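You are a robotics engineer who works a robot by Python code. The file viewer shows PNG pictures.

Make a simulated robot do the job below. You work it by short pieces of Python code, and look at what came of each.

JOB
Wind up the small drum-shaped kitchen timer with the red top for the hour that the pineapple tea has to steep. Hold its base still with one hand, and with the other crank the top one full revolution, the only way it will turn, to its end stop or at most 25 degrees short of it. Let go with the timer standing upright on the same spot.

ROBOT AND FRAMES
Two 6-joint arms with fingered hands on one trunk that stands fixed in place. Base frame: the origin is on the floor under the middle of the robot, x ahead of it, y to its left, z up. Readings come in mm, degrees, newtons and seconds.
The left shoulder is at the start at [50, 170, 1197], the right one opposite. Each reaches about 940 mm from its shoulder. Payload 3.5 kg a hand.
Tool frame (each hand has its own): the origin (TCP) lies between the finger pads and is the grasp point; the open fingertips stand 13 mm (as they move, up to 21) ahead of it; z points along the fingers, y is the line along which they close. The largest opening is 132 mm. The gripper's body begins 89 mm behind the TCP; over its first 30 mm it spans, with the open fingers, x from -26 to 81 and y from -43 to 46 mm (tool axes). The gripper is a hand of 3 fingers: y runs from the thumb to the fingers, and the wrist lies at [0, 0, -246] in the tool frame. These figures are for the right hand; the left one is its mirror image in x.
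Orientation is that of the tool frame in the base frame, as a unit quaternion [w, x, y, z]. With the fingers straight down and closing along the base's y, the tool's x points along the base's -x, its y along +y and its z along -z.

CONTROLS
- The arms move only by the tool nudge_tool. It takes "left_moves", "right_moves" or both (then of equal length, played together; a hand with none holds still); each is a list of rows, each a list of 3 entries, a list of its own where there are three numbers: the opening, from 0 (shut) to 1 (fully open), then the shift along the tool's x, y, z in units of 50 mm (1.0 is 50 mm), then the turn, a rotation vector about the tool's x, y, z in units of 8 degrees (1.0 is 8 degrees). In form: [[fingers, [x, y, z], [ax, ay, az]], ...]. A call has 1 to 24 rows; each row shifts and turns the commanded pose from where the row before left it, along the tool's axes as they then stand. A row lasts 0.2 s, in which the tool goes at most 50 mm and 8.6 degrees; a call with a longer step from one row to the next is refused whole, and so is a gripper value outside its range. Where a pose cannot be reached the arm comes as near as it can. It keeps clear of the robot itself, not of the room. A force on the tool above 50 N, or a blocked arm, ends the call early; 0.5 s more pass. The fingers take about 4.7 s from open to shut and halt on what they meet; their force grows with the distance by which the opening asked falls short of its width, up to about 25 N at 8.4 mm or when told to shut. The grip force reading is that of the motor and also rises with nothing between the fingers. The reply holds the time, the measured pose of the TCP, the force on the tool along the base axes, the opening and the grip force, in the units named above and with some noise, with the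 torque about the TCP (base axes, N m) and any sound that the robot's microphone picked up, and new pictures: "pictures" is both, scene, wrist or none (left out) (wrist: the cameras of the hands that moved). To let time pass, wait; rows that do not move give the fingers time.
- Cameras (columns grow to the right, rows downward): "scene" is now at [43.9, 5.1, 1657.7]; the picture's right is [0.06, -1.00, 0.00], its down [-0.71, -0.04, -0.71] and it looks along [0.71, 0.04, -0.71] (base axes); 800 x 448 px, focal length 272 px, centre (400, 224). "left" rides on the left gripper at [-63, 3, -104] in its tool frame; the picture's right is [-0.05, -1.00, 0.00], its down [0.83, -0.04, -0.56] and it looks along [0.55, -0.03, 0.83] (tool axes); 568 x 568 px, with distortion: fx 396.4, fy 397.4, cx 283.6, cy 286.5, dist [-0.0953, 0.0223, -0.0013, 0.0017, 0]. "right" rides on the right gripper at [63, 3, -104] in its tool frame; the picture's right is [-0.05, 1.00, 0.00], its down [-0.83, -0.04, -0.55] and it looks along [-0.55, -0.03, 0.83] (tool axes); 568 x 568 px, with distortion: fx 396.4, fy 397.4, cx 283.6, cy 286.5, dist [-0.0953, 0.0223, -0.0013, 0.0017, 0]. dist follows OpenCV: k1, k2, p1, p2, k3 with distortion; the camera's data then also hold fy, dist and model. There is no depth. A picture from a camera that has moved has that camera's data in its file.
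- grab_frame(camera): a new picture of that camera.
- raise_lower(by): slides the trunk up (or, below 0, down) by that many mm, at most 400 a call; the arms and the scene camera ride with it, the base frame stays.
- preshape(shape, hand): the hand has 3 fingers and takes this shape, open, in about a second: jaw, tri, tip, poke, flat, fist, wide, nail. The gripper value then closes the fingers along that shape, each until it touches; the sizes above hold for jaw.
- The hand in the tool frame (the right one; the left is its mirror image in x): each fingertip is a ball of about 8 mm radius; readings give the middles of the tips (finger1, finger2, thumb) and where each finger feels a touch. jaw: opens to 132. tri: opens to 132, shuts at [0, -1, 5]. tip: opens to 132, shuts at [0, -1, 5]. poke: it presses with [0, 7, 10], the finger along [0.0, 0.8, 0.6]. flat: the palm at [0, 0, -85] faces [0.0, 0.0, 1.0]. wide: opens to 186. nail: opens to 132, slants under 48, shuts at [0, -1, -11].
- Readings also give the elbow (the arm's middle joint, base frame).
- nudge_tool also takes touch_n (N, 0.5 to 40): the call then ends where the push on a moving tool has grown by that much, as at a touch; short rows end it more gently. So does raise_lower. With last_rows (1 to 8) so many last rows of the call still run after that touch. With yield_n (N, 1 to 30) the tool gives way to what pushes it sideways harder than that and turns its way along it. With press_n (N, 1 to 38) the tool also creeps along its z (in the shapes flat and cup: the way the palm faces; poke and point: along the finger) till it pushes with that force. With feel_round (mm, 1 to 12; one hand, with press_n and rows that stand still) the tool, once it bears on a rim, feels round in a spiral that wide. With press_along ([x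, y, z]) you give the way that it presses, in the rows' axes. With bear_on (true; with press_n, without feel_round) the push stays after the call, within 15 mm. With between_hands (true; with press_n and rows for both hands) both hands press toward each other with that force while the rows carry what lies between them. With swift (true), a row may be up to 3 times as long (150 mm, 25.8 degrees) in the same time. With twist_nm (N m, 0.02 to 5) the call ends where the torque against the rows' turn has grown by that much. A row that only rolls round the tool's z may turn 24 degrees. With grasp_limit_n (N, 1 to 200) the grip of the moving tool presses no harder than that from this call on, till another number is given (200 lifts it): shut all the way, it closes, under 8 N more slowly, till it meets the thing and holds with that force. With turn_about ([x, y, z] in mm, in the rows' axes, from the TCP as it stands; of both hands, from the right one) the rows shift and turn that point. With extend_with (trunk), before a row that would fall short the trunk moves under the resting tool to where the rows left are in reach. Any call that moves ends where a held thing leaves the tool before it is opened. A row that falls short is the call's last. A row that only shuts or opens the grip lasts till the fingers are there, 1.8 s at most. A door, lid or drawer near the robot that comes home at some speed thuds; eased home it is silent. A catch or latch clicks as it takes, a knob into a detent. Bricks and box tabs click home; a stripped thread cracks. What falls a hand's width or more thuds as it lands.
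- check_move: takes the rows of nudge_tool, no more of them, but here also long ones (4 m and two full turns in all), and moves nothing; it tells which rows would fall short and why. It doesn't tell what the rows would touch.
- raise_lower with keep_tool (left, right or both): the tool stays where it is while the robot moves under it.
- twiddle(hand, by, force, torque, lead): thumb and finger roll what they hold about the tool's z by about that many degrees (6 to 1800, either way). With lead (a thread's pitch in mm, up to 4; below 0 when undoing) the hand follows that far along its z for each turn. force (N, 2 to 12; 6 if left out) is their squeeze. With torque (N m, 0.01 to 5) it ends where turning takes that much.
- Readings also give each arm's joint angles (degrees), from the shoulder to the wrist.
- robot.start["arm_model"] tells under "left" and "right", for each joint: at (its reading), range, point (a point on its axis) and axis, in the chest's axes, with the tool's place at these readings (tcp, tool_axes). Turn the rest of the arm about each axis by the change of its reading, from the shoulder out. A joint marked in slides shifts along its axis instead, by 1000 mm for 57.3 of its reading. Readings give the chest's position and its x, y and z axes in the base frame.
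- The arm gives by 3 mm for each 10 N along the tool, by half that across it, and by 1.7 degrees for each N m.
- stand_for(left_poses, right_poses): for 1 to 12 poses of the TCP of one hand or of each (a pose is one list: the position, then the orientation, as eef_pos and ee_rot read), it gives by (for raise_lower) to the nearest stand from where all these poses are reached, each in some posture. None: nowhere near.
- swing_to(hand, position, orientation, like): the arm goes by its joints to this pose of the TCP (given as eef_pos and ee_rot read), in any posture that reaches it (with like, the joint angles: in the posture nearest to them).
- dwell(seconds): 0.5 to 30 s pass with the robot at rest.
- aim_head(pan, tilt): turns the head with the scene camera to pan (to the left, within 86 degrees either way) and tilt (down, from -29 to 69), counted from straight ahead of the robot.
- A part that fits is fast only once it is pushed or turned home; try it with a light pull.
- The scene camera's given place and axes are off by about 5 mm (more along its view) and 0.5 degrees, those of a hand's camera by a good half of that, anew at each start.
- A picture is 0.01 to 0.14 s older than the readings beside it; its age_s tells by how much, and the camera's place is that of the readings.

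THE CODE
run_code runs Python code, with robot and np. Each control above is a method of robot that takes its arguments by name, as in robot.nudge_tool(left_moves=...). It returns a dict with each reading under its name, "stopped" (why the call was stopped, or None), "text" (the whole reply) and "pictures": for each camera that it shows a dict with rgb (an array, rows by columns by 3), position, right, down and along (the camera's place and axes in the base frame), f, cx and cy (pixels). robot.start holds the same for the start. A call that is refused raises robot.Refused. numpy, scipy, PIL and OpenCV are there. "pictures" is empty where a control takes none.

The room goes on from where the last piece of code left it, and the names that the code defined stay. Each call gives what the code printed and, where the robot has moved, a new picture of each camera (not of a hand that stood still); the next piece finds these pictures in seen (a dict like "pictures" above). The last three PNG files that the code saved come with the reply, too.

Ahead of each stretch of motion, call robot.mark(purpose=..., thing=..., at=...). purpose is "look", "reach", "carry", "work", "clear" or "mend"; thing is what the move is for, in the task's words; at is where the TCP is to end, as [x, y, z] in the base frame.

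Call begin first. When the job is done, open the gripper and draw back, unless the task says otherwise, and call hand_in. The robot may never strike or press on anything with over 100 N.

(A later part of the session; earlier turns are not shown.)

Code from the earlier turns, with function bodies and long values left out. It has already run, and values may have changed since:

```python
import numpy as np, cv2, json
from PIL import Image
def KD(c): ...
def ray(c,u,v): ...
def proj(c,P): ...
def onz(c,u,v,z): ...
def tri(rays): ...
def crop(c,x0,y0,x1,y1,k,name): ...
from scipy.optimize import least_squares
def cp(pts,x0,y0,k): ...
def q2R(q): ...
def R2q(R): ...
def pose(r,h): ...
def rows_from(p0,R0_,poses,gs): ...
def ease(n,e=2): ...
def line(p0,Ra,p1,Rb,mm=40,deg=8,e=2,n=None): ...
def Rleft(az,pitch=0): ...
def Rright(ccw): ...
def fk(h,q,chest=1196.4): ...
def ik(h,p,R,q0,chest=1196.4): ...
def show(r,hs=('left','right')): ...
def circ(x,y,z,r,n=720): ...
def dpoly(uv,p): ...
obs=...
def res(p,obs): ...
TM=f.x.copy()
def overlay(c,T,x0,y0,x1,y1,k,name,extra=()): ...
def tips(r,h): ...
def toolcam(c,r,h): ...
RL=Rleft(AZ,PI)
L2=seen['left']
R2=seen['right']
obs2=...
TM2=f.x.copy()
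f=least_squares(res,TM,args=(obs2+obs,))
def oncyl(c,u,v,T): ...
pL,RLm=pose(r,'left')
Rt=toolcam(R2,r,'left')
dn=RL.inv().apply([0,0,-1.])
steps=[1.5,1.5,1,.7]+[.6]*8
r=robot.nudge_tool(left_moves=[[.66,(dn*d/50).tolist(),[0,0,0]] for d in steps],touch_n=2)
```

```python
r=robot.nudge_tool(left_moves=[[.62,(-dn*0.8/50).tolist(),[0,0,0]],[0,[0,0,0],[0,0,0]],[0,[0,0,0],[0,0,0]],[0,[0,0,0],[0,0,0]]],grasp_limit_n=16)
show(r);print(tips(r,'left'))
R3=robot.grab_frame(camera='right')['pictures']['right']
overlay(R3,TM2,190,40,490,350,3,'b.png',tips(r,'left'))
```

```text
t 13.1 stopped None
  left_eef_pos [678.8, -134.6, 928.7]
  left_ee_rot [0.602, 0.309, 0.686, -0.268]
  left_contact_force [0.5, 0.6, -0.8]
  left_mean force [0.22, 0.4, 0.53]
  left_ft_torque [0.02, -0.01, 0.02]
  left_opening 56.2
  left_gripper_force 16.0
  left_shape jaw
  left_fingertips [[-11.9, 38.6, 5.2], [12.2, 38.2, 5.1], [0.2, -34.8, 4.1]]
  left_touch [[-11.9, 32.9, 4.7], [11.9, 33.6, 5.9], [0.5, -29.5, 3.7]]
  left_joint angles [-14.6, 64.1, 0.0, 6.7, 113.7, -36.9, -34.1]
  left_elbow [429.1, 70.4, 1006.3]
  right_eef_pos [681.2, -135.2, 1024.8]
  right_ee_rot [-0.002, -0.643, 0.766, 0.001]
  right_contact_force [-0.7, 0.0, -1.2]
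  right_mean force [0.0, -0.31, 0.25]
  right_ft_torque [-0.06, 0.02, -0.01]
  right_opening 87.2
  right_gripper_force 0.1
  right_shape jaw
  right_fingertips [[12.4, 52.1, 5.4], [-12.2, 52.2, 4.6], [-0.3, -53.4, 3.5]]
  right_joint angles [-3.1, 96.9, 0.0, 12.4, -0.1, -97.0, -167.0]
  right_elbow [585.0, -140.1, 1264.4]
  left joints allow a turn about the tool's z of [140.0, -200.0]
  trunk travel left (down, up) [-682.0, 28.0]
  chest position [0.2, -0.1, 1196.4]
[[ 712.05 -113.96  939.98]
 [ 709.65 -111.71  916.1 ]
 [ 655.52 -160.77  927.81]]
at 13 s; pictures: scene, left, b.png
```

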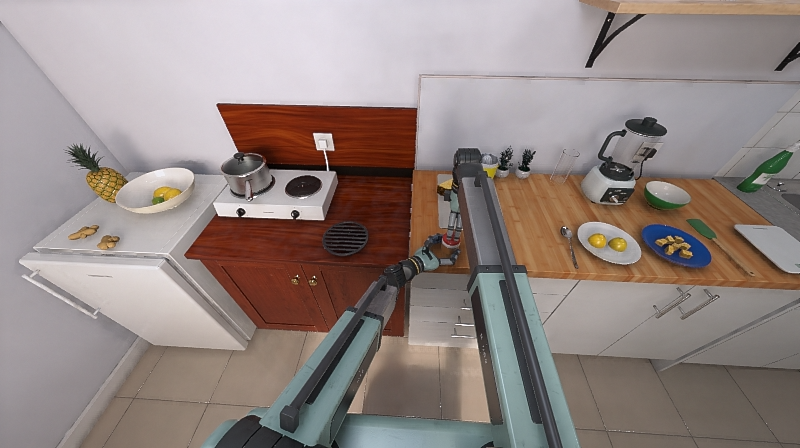

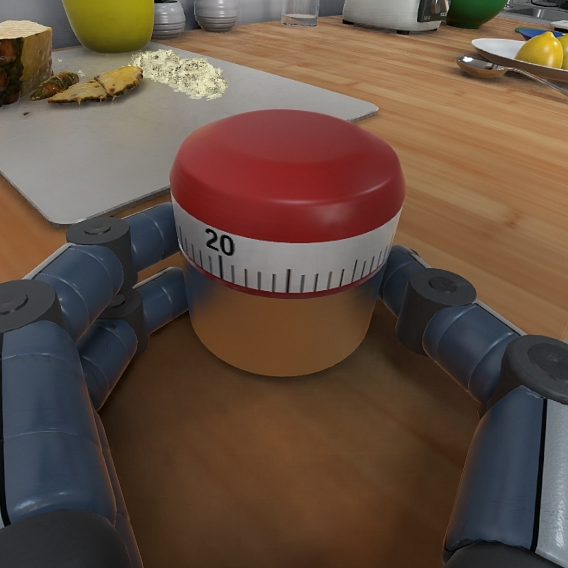

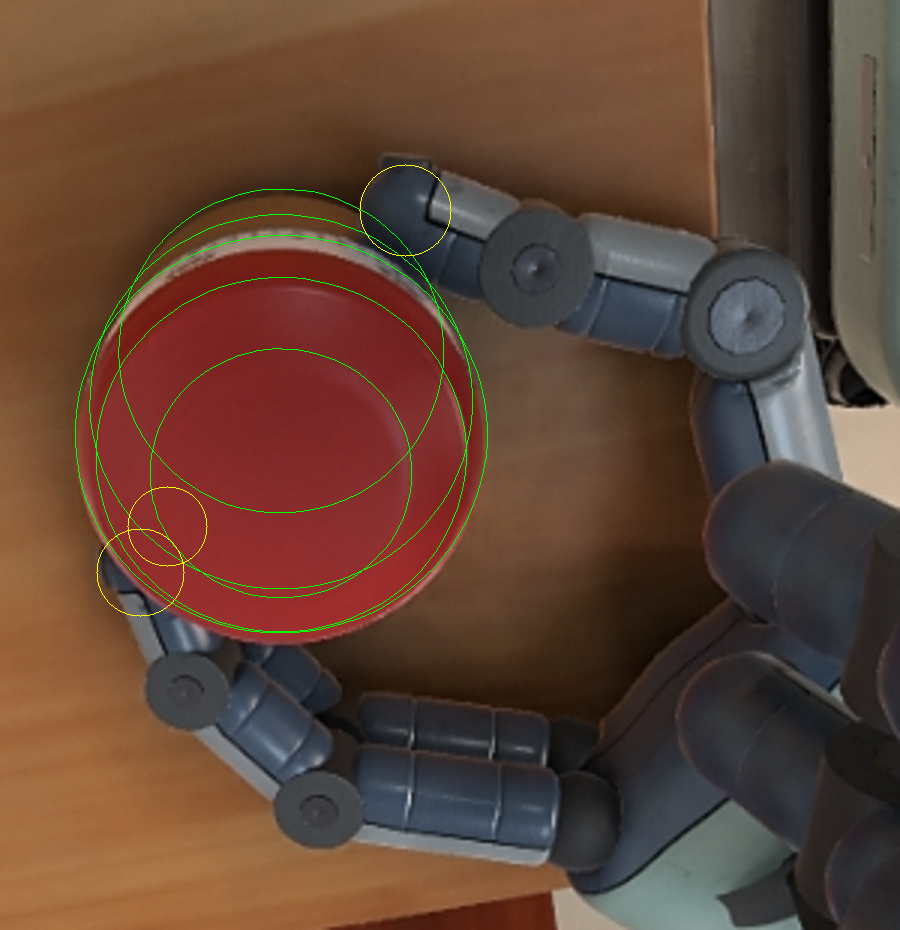

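```python
r3=r;L3=seen['left']
pr,Rr=pose(r,'right');gr=np.array([682.3,-136.0,963.5])
PR=line(pr,Rright(80),gr,Rright(80),mm=20)
rm=rows_from(pr,Rright(80),PR,np.linspace(.66,.58,len(PR)))
sw=[[.45,[0,0,0],[0,0,2.5]]]*16
print(robot.check_move(right_moves=rm+sw)['text'])
robot.mark(purpose='reach',thing="kitchen timer's red top",at=gr.tolist())
Z=[0,0,0]
r=robot.nudge_tool(right_moves=rm+[[.55,Z,Z],[0,Z,Z],[0,Z,Z],[0,Z,Z]],grasp_limit_n=14)
show(r);print(tips(r,'left'),tips(r,'right'))
L4=robot.grab_frame(camera='left')['pictures']['left']
overlay(L4,TM2,60,40,500,400,3,'a.png',np.r_[tips(r,'left'),tips(r,'right')])
```

```text
every row is in reach
right fingertips at the last pose, as now bent (base frame): [[644.0, -173.0, 960.0], [632.0, -152.0, 960.0], [729.0, -110.0, 961.0]]
t 16.7 stopped None
  left_eef_pos [679.2, -134.6, 928.8]
  left_ee_rot [0.602, 0.309, 0.685, -0.269]
  left_contact_force [1.1, 0.2, 0.4]
  left_mean force [0.29, 0.54, 0.28]
  left_ft_torque [0.03, -0.06, 0.03]
  left_opening 55.8
  left_gripper_force 16.3
  left_shape jaw
  left_fingertips [[-11.9, 38.6, 5.2], [12.2, 38.2, 5.1], [0.2, -34.8, 4.1]]
  left_touch [[-12.0, 31.6, 4.8], [12.4, 32.5, 5.5], [-0.2, -29.1, 3.0]]
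  left_joint angles [-14.6, 64.1, 0.0, 6.7, 113.7, -36.9, -34.1]
  left_elbow [427.8, 73.4, 1007.3]
  right_eef_pos [681.6, -136.8, 965.5]
  right_ee_rot [-0.002, -0.644, 0.765, 0.001]
  right_contact_force [-0.5, -0.8, -0.6]
  right_mean force [-0.38, 0.03, -0.08]
  right_ft_torque [-0.01, 0.01, 0.01]
  right_opening 54.1
  right_gripper_force 13.6
  right_shape jaw
  right_fingertips [[11.6, 33.0, 4.7], [-12.1, 32.5, 4.8], [0.3, -37.1, 4.2]]
  right_touch [[9.4, 27.9, 5.2], [-10.0, 28.5, 5.2], [-0.4, -32.2, 4.6]]
  right_joint angles [-3.1, 91.4, 0.0, 12.2, -0.1, -91.6, -167.1]
  right_elbow [582.7, -141.6, 1210.2]
  right joints allow a turn about the tool's z of [340.0, 0.0]
  trunk travel left (down, up) [-682.0, 28.0]
  chest position [0.3, -0.1, 1196.4]
[[ 712.48 -114.    940.06]
 [ 710.1  -111.79  916.17]
 [ 655.87 -160.73  927.95]] [[ 647.09 -142.61  960.96]
 [ 651.62 -119.34  960.81]
 [ 718.09 -143.43  961.15]]
at 17 s; pictures: scene, right, a.png
```

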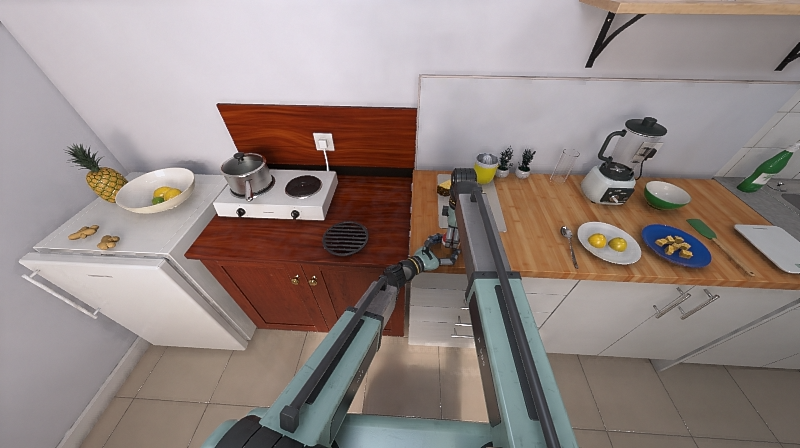

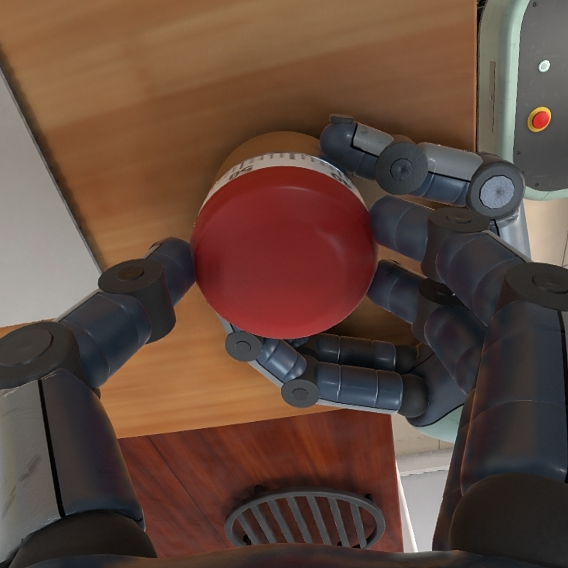

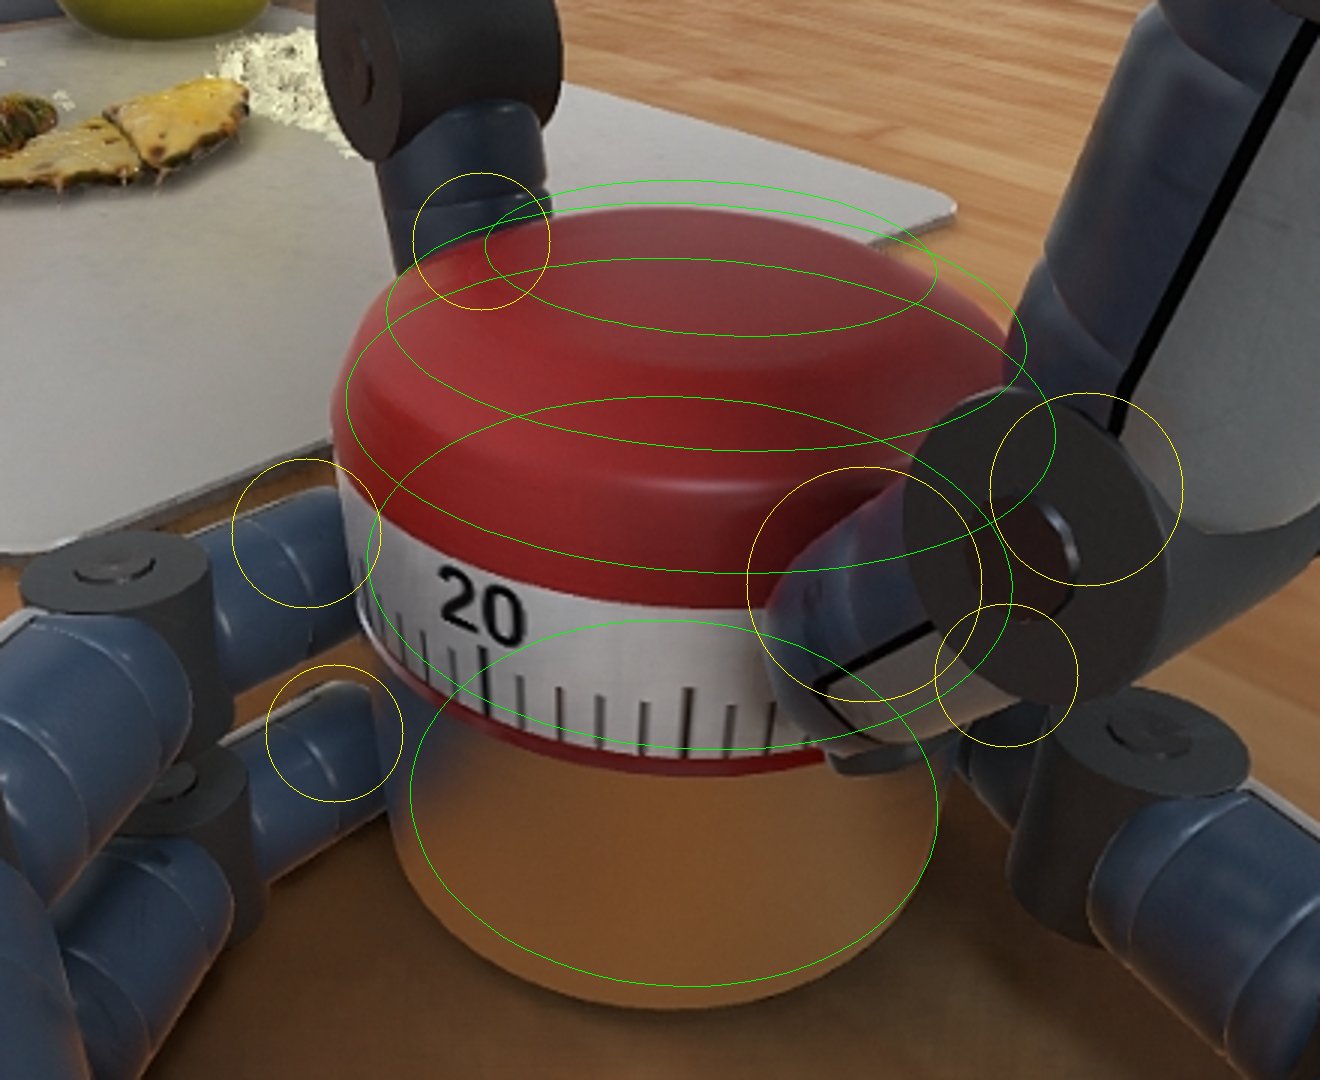

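```python
r4=r
def yaw(r):
    x=pose(r,'right')[1].apply([0,1,0]);return np.degrees(np.arctan2(x[1],x[0]))-90
robot.mark(purpose='work',thing="kitchen timer's red top",at=gr.tolist())
r=robot.nudge_tool(right_moves=[[0,Z,[0,0,d/8]] for d in (4,7,10,12,12,10,5)],turn_about=[0,-1.2,0],twist_nm=0.3)
show(r);print(yaw(r),tips(r,'right'))
L5=robot.grab_frame(camera='left')['pictures']['left']
crop(L5,40,40,480,400,3,'a.png')
```

```text
t 18.7 stopped None
  left_eef_pos [679.3, -134.9, 928.8]
  left_ee_rot [0.602, 0.309, 0.686, -0.269]
  left_contact_force [1.6, -0.8, -0.5]
  left_ft_torque [0.02, -0.01, 0.0]
  left_opening 55.8
  left_gripper_force 15.9
  left_shape jaw
  left_fingertips [[-11.9, 38.6, 5.2], [12.2, 38.2, 5.1], [0.2, -34.8, 4.1]]
  left_touch [[-12.1, 32.7, 6.3], [12.3, 33.1, 6.3], [0.6, -28.7, 2.7]]
  left_joint angles [-14.6, 64.1, 0.0, 6.7, 113.7, -36.9, -34.0]
  left_elbow [427.8, 73.4, 1007.3]
  right_eef_pos [682.7, -136.8, 965.8]
  right_ee_rot [0.001, -0.174, 0.985, 0.0]
  right_contact_force [-0.8, 1.0, 0.3]
  right_ft_torque [0.05, 0.03, 0.01]
  right_opening 53.6
  right_gripper_force 13.9
  right_shape jaw
  right_fingertips [[11.6, 33.0, 4.7], [-12.1, 32.5, 4.8], [0.3, -37.1, 4.2]]
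  right_touch [[9.9, 28.0, 4.5], [-10.3, 28.3, 4.8], [0.1, -32.3, 3.9]]
  right_joint angles [-3.1, 91.4, 0.0, 12.2, 0.0, -91.4, -107.0]
  right_elbow [582.7, -141.6, 1210.2]
  right joints allow a turn about the tool's z of [280.0, -60.0]
  trunk travel left (down, up) [-682.0, 28.0]
  chest position [0.2, -0.1, 1196.4]
20.035849328500248 [[ 660.51 -109.77  961.07]
 [ 682.94 -102.12  961.01]
 [ 695.14 -171.76  961.61]]
at 19 s; pictures: scene, right, a.png
```

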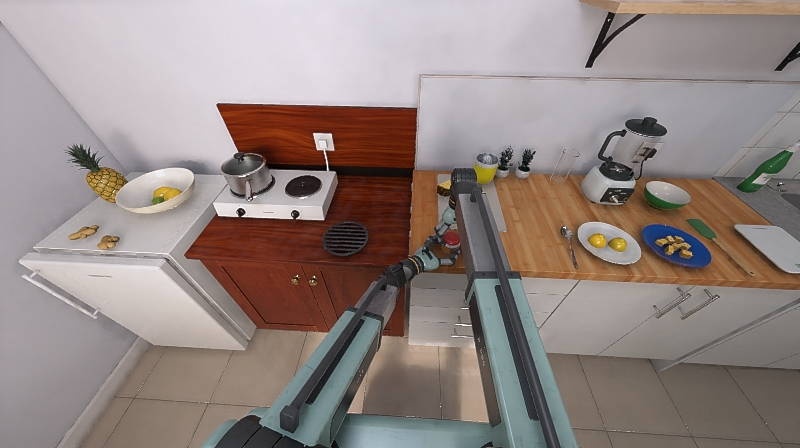

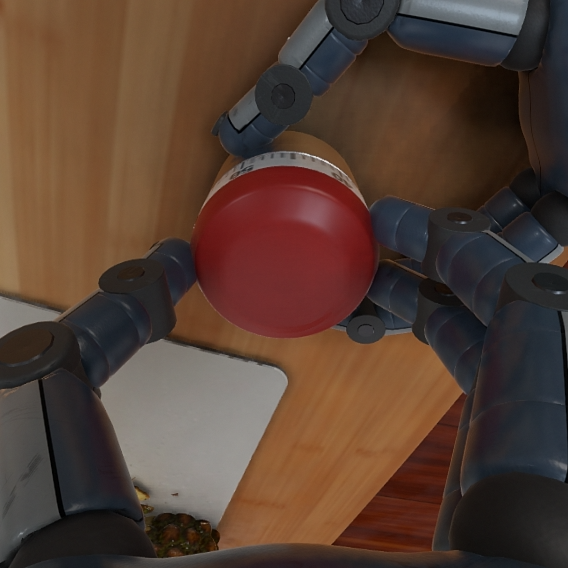

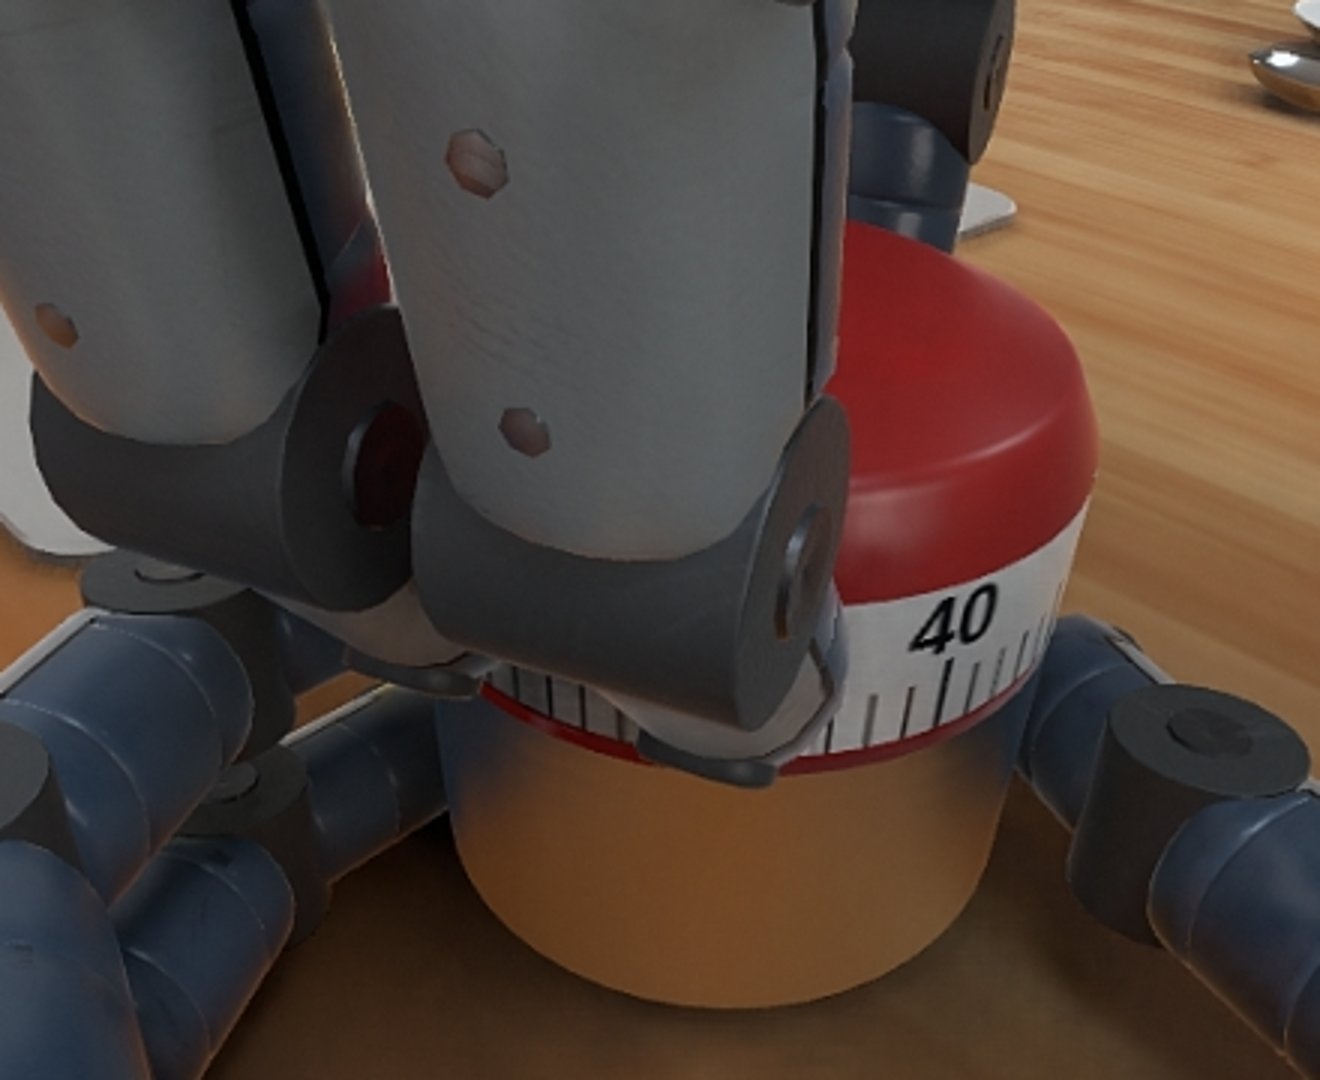

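```python
TM3=TM2.copy();TM3[:2]=[683.4,-136.4];TM3[2]=31
print('40 at',oncyl(L5,*cp([(938,720)],40,40,3)[0],TM3),'| before: 25 at',oncyl(L4,*cp([(687,750)],60,40,3)[0],TM3))
st=[4,8,10,10,10,10,12,12,14]+[16]*10+[12,8,4];print(sum(st),len(st))
r=robot.nudge_tool(right_moves=[[0,Z,[0,0,d/8]] for d in st],turn_about=[0,-1.2,0],twist_nm=0.18)
show(r);print(yaw(r),tips(r,'right'))
L6=robot.grab_frame(camera='left')['pictures']['left']
crop(L6,40,40,480,400,3,'a.png')
```

```text
40 at (np.float64(165.635092258384), np.float64(942.6001302788189)) | before: 25 at (np.float64(134.67121547697275), np.float64(942.8898258656869))
274 22
t 24.1 stopped None
  left_eef_pos [679.3, -134.9, 928.8]
  left_ee_rot [0.602, 0.31, 0.686, -0.268]
  left_contact_force [0.6, -1.3, -0.3]
  left_ft_torque [0.01, -0.01, -0.03]
  left_opening 56.2
  left_gripper_force 16.3
  left_shape jaw
  left_fingertips [[-11.9, 38.6, 5.2], [12.2, 38.2, 5.1], [0.7, -34.9, 2.5]]
  left_touch [[-12.1, 32.5, 5.7], [11.2, 32.8, 5.9], [-0.1, -28.3, 3.0]]
  left_joint angles [-14.6, 64.1, 0.0, 6.7, 113.7, -36.9, -34.0]
  left_elbow [427.8, 73.4, 1007.3]
  right_eef_pos [682.2, -137.8, 966.1]
  right_ee_rot [0.001, 0.799, -0.601, -0.003]
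  right_contact_force [-2.6, 0.1, 0.8]
  right_ft_torque [0.0, 0.09, 0.02]
  right_opening 53.8
  right_gripper_force 13.7
  right_shape jaw
  right_fingertips [[11.6, 33.0, 4.7], [-12.1, 32.5, 4.8], [0.3, -37.1, 4.2]]
  right_touch [[10.0, 27.5, 4.3], [-9.6, 28.7, 4.6], [0.0, -32.3, 3.7]]
  right_joint angles [-3.0, 91.4, 0.0, 12.3, 0.0, -91.7, 166.9]
  right_elbow [583.1, -142.1, 1210.6]
  right joints allow a turn about the tool's z of [0.0, -340.0]
  trunk travel left (down, up) [-682.0, 28.0]
  chest position [0.2, -0.2, 1196.4]
-253.8997195247263 [[ 653.68 -158.09  961.53]
 [ 647.59 -135.18  961.51]
 [ 717.9  -127.79  961.71]]
at 24 s; pictures: scene, right, a.png
```

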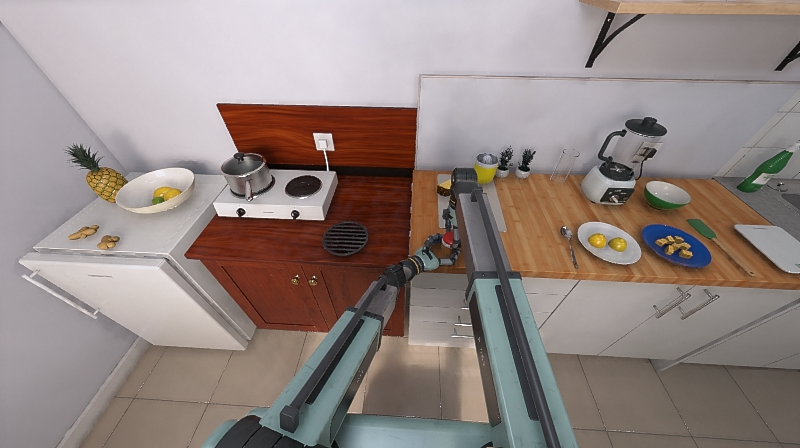

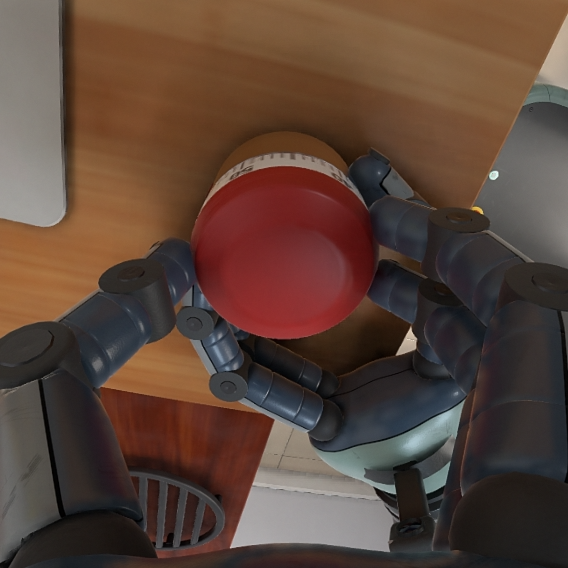

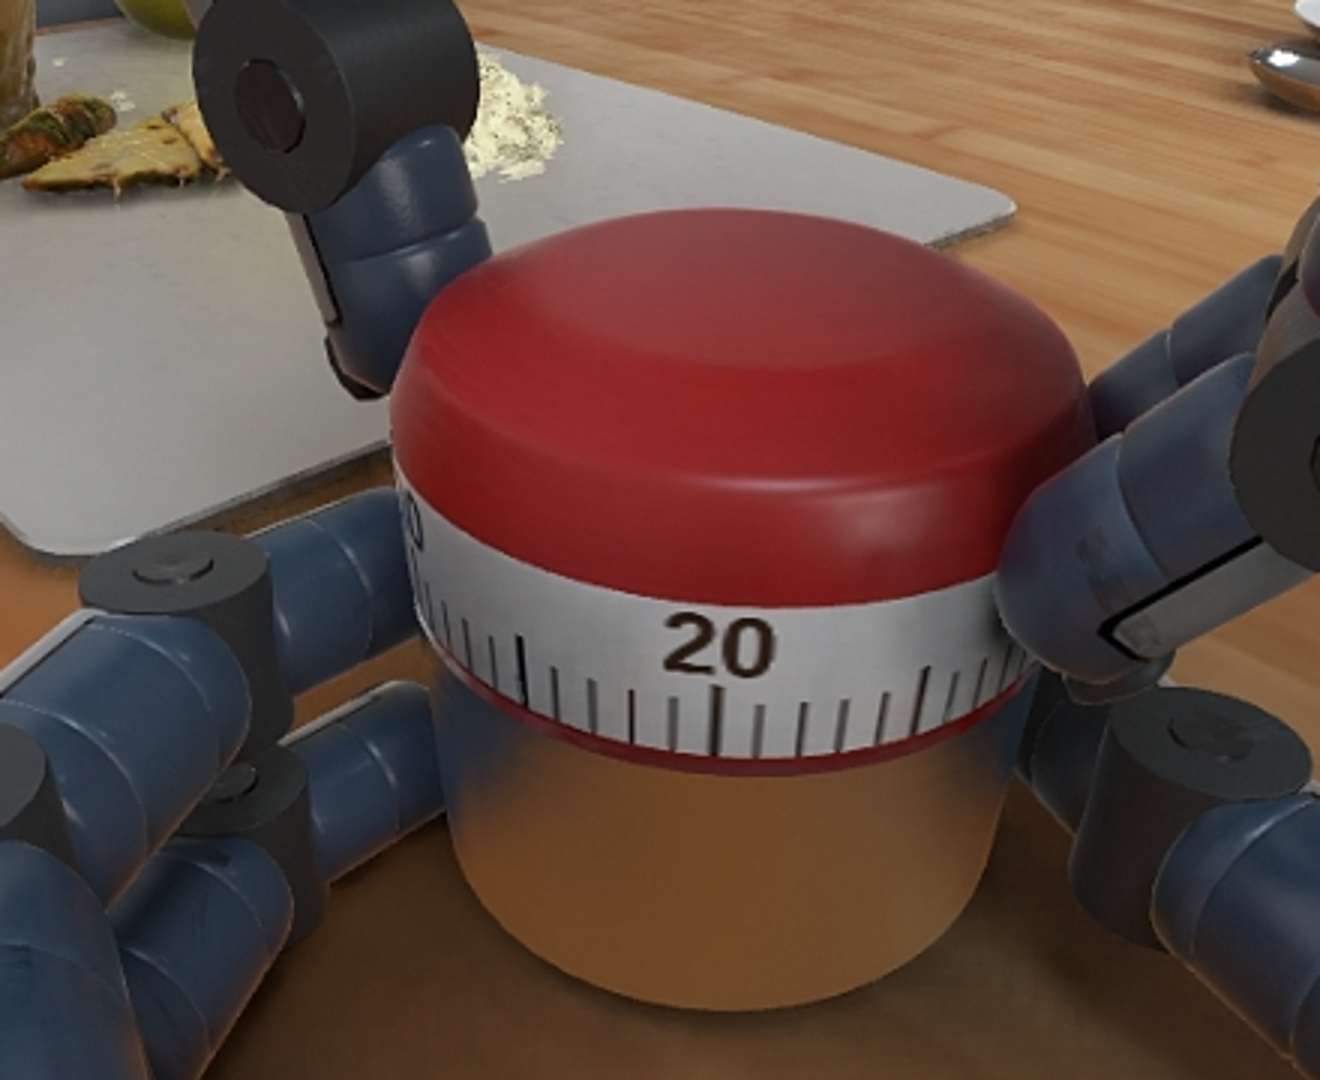

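```python
print('20 at',oncyl(L6,*cp([(716,750)],40,40,3)[0],TM3))
robot.mark(purpose='reach',thing="kitchen timer's red top",at=[682.3,-136.5,965])
o=.52
rm=[[o,Z,Z]]+[[o,[0,0,dz/50],[0,0,-d/8]] for d,dz in((6,-1.5),(14,-.5),(14,0),(6,2))]+[[0,Z,Z],[0,Z,Z]]
r=robot.nudge_tool(right_moves=rm,turn_about=[0,-1.2,0])
show(r);print(yaw(r),tips(r,'right'))
L7=robot.grab_frame(camera='left')['pictures']['left']
crop(L7,40,40,480,400,3,'a.png')
```

```text
20 at (np.float64(130.26498381966732), np.float64(943.0274677079243))
t 27.7 stopped None
  left_eef_pos [679.2, -134.8, 928.8]
  left_ee_rot [0.601, 0.31, 0.686, -0.268]
  left_contact_force [0.5, -0.6, -0.4]
  left_mean force [0.01, -0.01, -0.04]
  left_ft_torque [0.03, -0.01, 0.03]
  left_opening 56.8
  left_gripper_force 15.7
  left_shape jaw
  left_fingertips [[-11.9, 38.6, 5.2], [12.2, 38.2, 5.1], [0.7, -34.9, 2.5]]
  left_touch [[-12.2, 32.3, 4.9], [11.5, 33.5, 5.6], [0.1, -29.2, 2.6]]
  left_joint angles [-14.6, 64.1, 0.0, 6.7, 113.7, -36.8, -34.1]
  left_elbow [427.8, 73.4, 1007.3]
  right_eef_pos [684.4, -138.4, 965.2]
  right_ee_rot [0.002, 0.957, -0.29, -0.001]
  right_contact_force [0.2, 0.0, 0.1]
  right_mean force [0.27, -0.13, -0.08]
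  right_ft_torque [0.01, 0.03, -0.02]
  right_opening 54.0
  right_gripper_force 14.2
  right_shape jaw
  right_fingertips [[11.6, 33.0, 4.7], [-12.6, 33.7, 5.4], [0.3, -37.1, 4.2]]
  right_touch [[10.2, 27.0, 4.9], [-10.5, 28.8, 4.7], [-0.5, -31.6, 4.5]]
  right_joint angles [-3.0, 91.4, 0.0, 12.4, -0.1, -91.7, 126.7]
  right_elbow [584.2, -142.0, 1209.6]
  right joints allow a turn about the tool's z of [40.0, -300.0]
  trunk travel left (down, up) [-682.0, 28.0]
  chest position [0.3, -0.2, 1196.4]
-213.71670231027167 [[ 675.72 -172.3   960.64]
 [ 655.2  -159.45  959.96]
 [ 705.23 -107.72  960.84]]
at 28 s; pictures: scene, right, a.png
```

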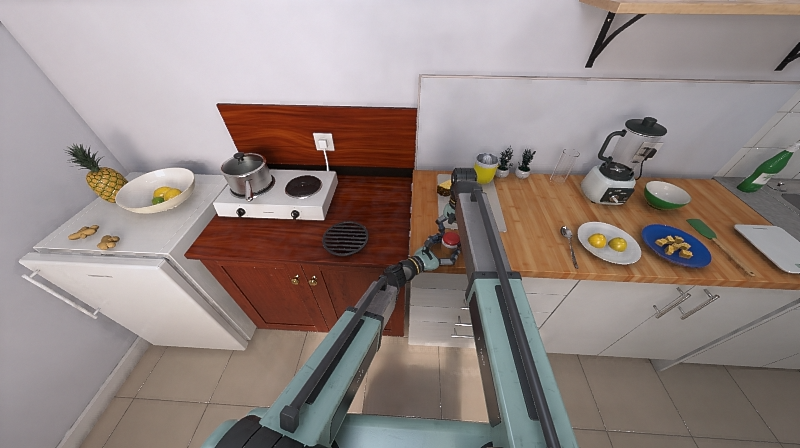

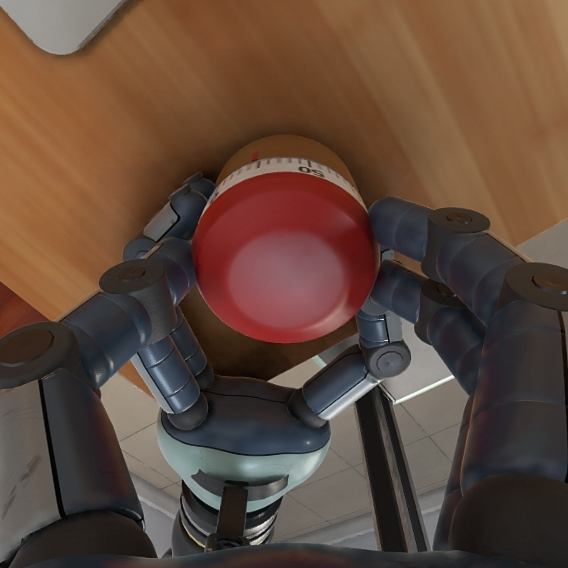

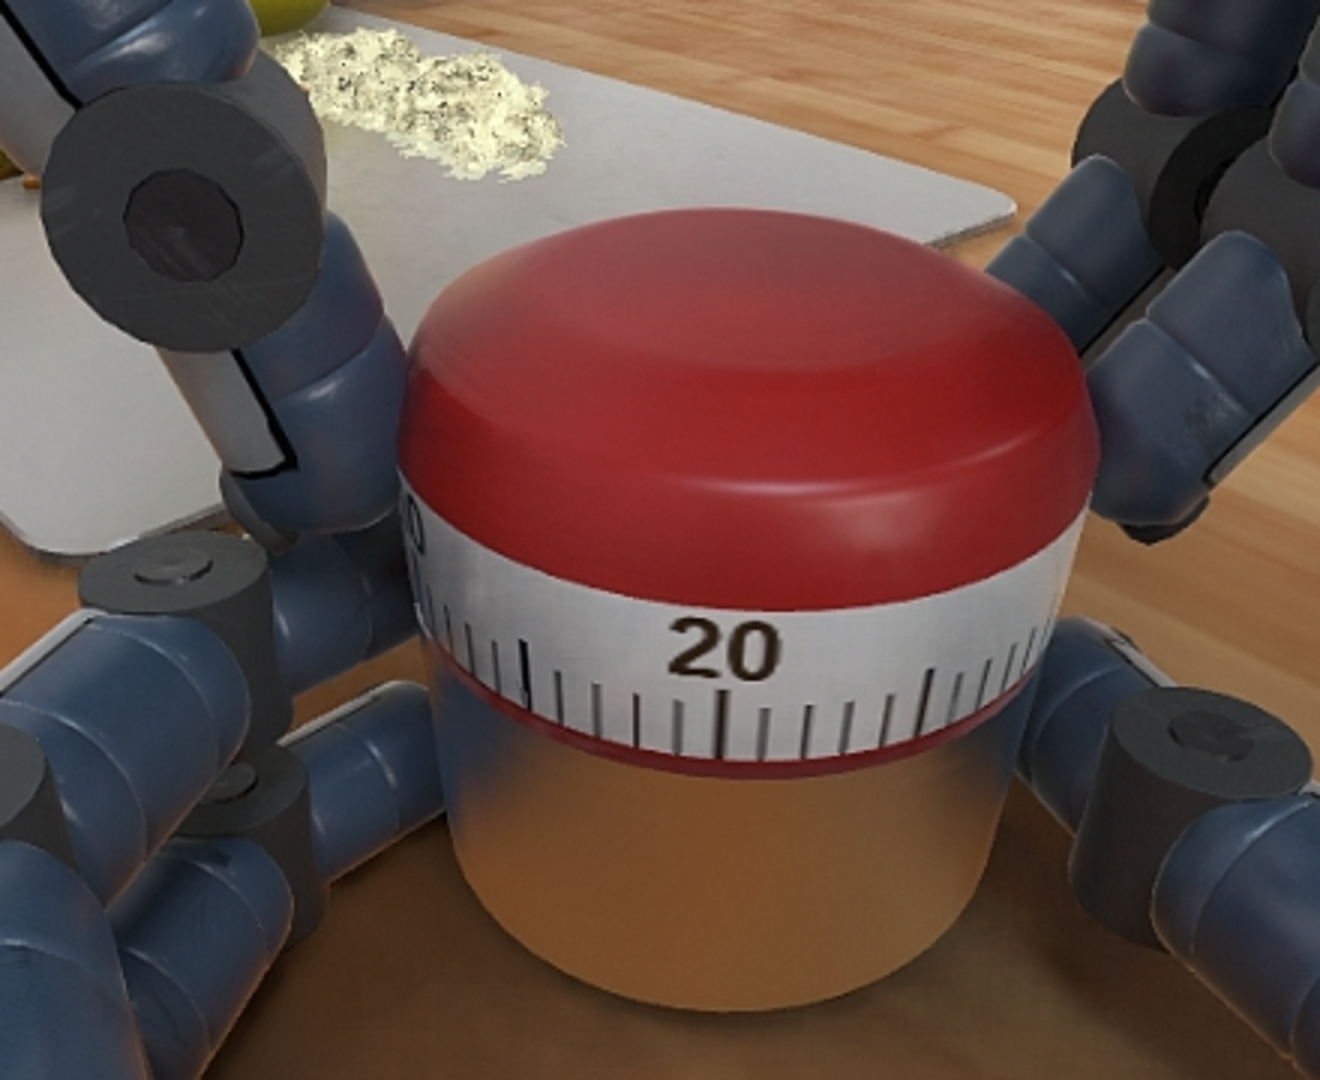

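```python
R7=seen['right'];r7=r
robot.mark(purpose='work',thing="kitchen timer's red top",at=[682.3,-136.5,965])
st=[3,6,6,4,3]+[1.5]*8
r=robot.nudge_tool(right_moves=[[0,Z,[0,0,d/8]] for d in st],turn_about=[0,-1.2,0],twist_nm=0.12)
show(r);print(yaw(r)-yaw(r7))
L8=robot.grab_frame(camera='left')['pictures']['left'];R8=robot.grab_frame(camera='right')['pictures']['right']
crop(L8,40,40,480,400,3,'a.png')
Image.fromarray(np.vstack([c['rgb'][125:215,195:375][::-1,::-1] for c in (R7,R8)])).resize((1080,1080),Image.BICUBIC).save('b.png')
```

```text
t 29.7 stopped stopped in row 8 (right hand): the torque grew by the amount asked; the commanded pose is now the measured one
  left_eef_pos [679.1, -134.6, 928.8]
  left_ee_rot [0.601, 0.311, 0.685, -0.269]
  left_contact_force [-0.4, 0.9, 0.1]
  left_ft_torque [0.04, -0.03, -0.06]
  left_opening 56.8
  left_gripper_force 15.4
  left_shape jaw
  left_fingertips [[-11.9, 38.6, 5.2], [12.2, 38.2, 5.1], [0.7, -34.9, 2.5]]
  left_touch [[-11.8, 33.0, 5.6], [12.3, 33.1, 5.6], [0.2, -29.2, 2.9]]
  left_joint angles [-14.5, 64.1, 0.0, 6.7, 113.3, -37.2, -33.8]
  left_elbow [428.0, 72.7, 1009.4]
  right_eef_pos [684.3, -138.0, 964.0]
  right_ee_rot [0.003, 0.878, -0.479, -0.002]
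  right_contact_force [0.1, -0.4, 0.1]
  right_ft_torque [0.01, 0.02, 0.11]
  right_opening 54.0
  right_gripper_force 14.0
  right_shape jaw
  right_fingertips [[11.6, 33.0, 4.7], [-12.6, 33.7, 5.4], [0.3, -37.1, 4.2]]
  right_touch [[9.4, 29.1, 5.3], [-9.4, 28.6, 5.0], [0.1, -31.0, 4.3]]
  right_joint angles [-3.0, 91.4, 0.0, 12.4, -0.2, -91.7, 150.2]
  right_elbow [584.2, -142.0, 1209.6]
  right joints allow a turn about the tool's z of [20.0, -320.0]
  trunk travel left (down, up) [-682.0, 28.0]
  chest position [0.2, -0.2, 1196.4]
  stopped in row 8 (right hand) the torque grew by the amount asked; the commanded pose is now the measured one
-23.513229717054713
at 30 s; pictures: scene, right, a.png, b.png
```

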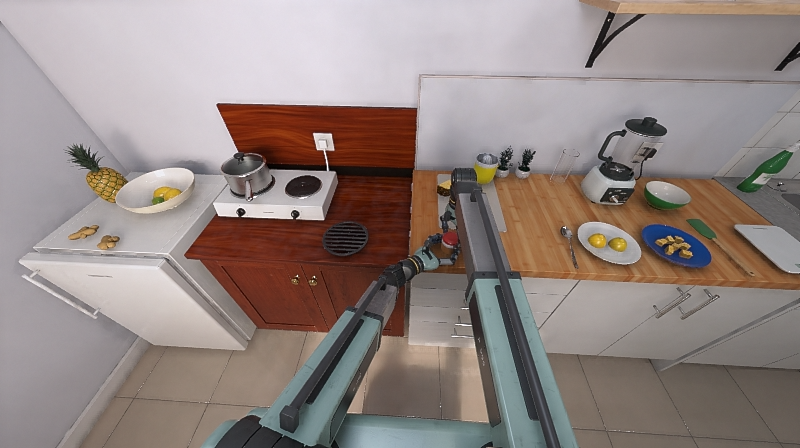

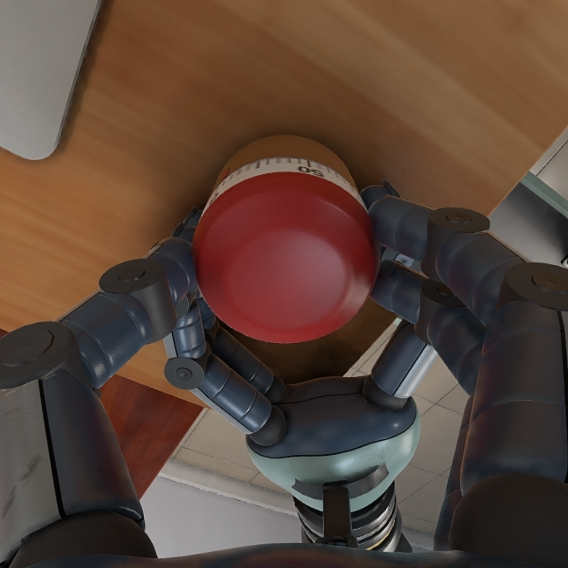

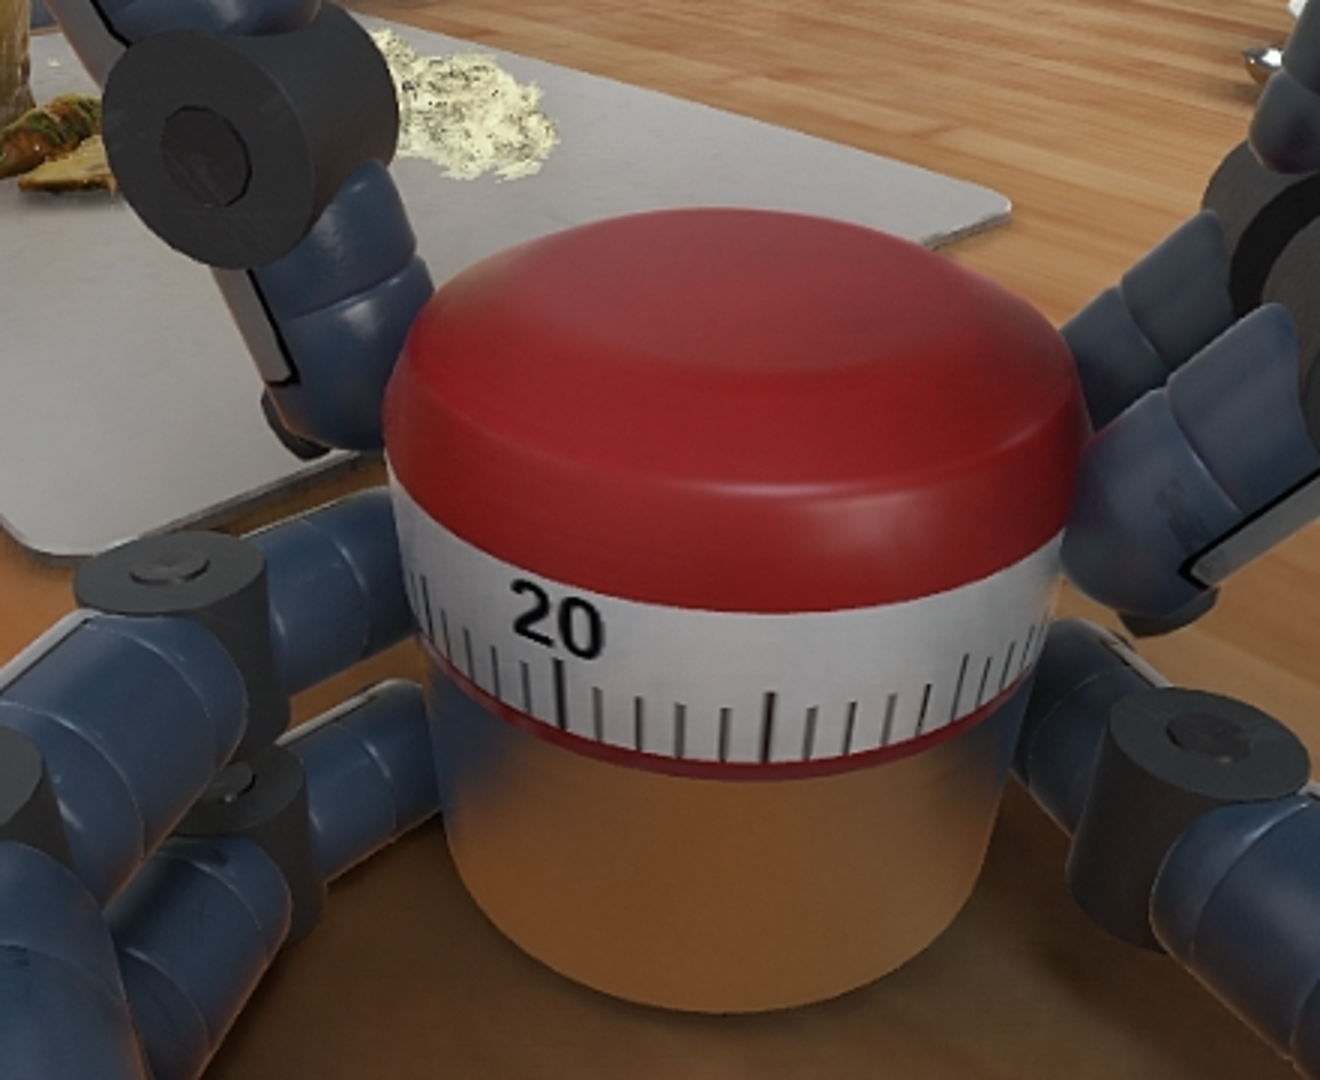

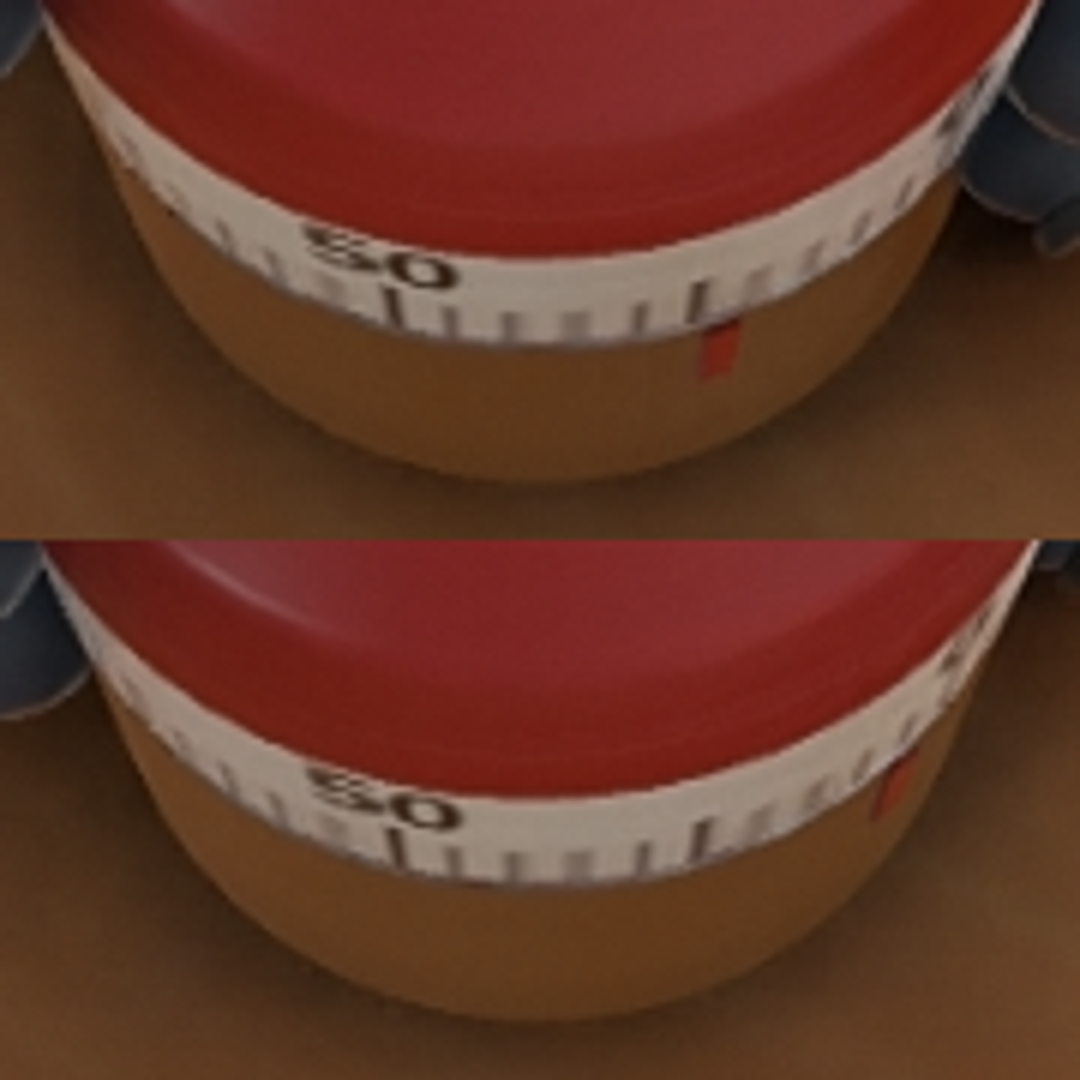

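```python
print('20 at',oncyl(L8,*cp([(562,724)],40,40,3)[0],TM3))
pr,Rr=pose(r,'right');end=np.array([655,-205,1075.]);ctrl=pr+[0,0,95]
robot.mark(purpose='clear',thing="kitchen timer's red top",at=end.tolist())
PR=[((1-t)**2*pr+2*t*(1-t)*ctrl+t*t*end,Rr) for t in ease(8,2)]
rm=[[.64,Z,Z]]+rows_from(pr,Rr,PR,np.linspace(.68,.9,len(PR)))
r=robot.nudge_tool(right_moves=rm)
show(r)
L9=robot.grab_frame(camera='left')['pictures']['left'];crop(L9,40,40,480,400,2,'a.png')
```

```text
20 at (np.float64(108.08140395464535), np.float64(943.5369438958433))
t 32.8 stopped None
  left_eef_pos [679.1, -134.8, 928.7]
  left_ee_rot [0.601, 0.31, 0.686, -0.268]
  left_contact_force [0.4, 0.1, -0.1]
  left_ft_torque [0.06, -0.01, -0.01]
  left_opening 56.7
  left_gripper_force 16.1
  left_shape jaw
  left_fingertips [[-11.9, 38.6, 5.2], [12.2, 38.2, 5.1], [0.7, -34.9, 2.5]]
  left_touch [[-12.3, 33.6, 4.5], [11.4, 32.8, 5.2], [-0.1, -28.5, 2.2]]
  left_joint angles [-14.6, 64.1, 0.0, 6.7, 113.7, -36.9, -34.1]
  left_elbow [428.8, 70.8, 1007.2]
  right_eef_pos [653.9, -204.0, 1075.0]
  right_ee_rot [0.003, 0.878, -0.479, -0.001]
  right_contact_force [0.0, 0.5, -0.8]
  right_ft_torque [-0.02, 0.01, -0.03]
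  right_opening 118.7
  right_gripper_force 0.1
  right_shape jaw
  right_fingertips [[12.0, 67.0, 5.3], [-12.5, 67.9, 6.2], [-0.8, -69.5, 4.0]]
  right_joint angles [3.1, 101.7, 0.0, 11.4, -0.2, -101.9, 144.2]
  right_elbow [555.7, -200.2, 1302.5]
  right joints allow a turn about the tool's z of [20.0, -310.0]
  trunk travel left (down, up) [-682.0, 28.0]
  chest position [0.2, -0.3, 1196.4]
at 33 s; pictures: scene, right, a.png
```

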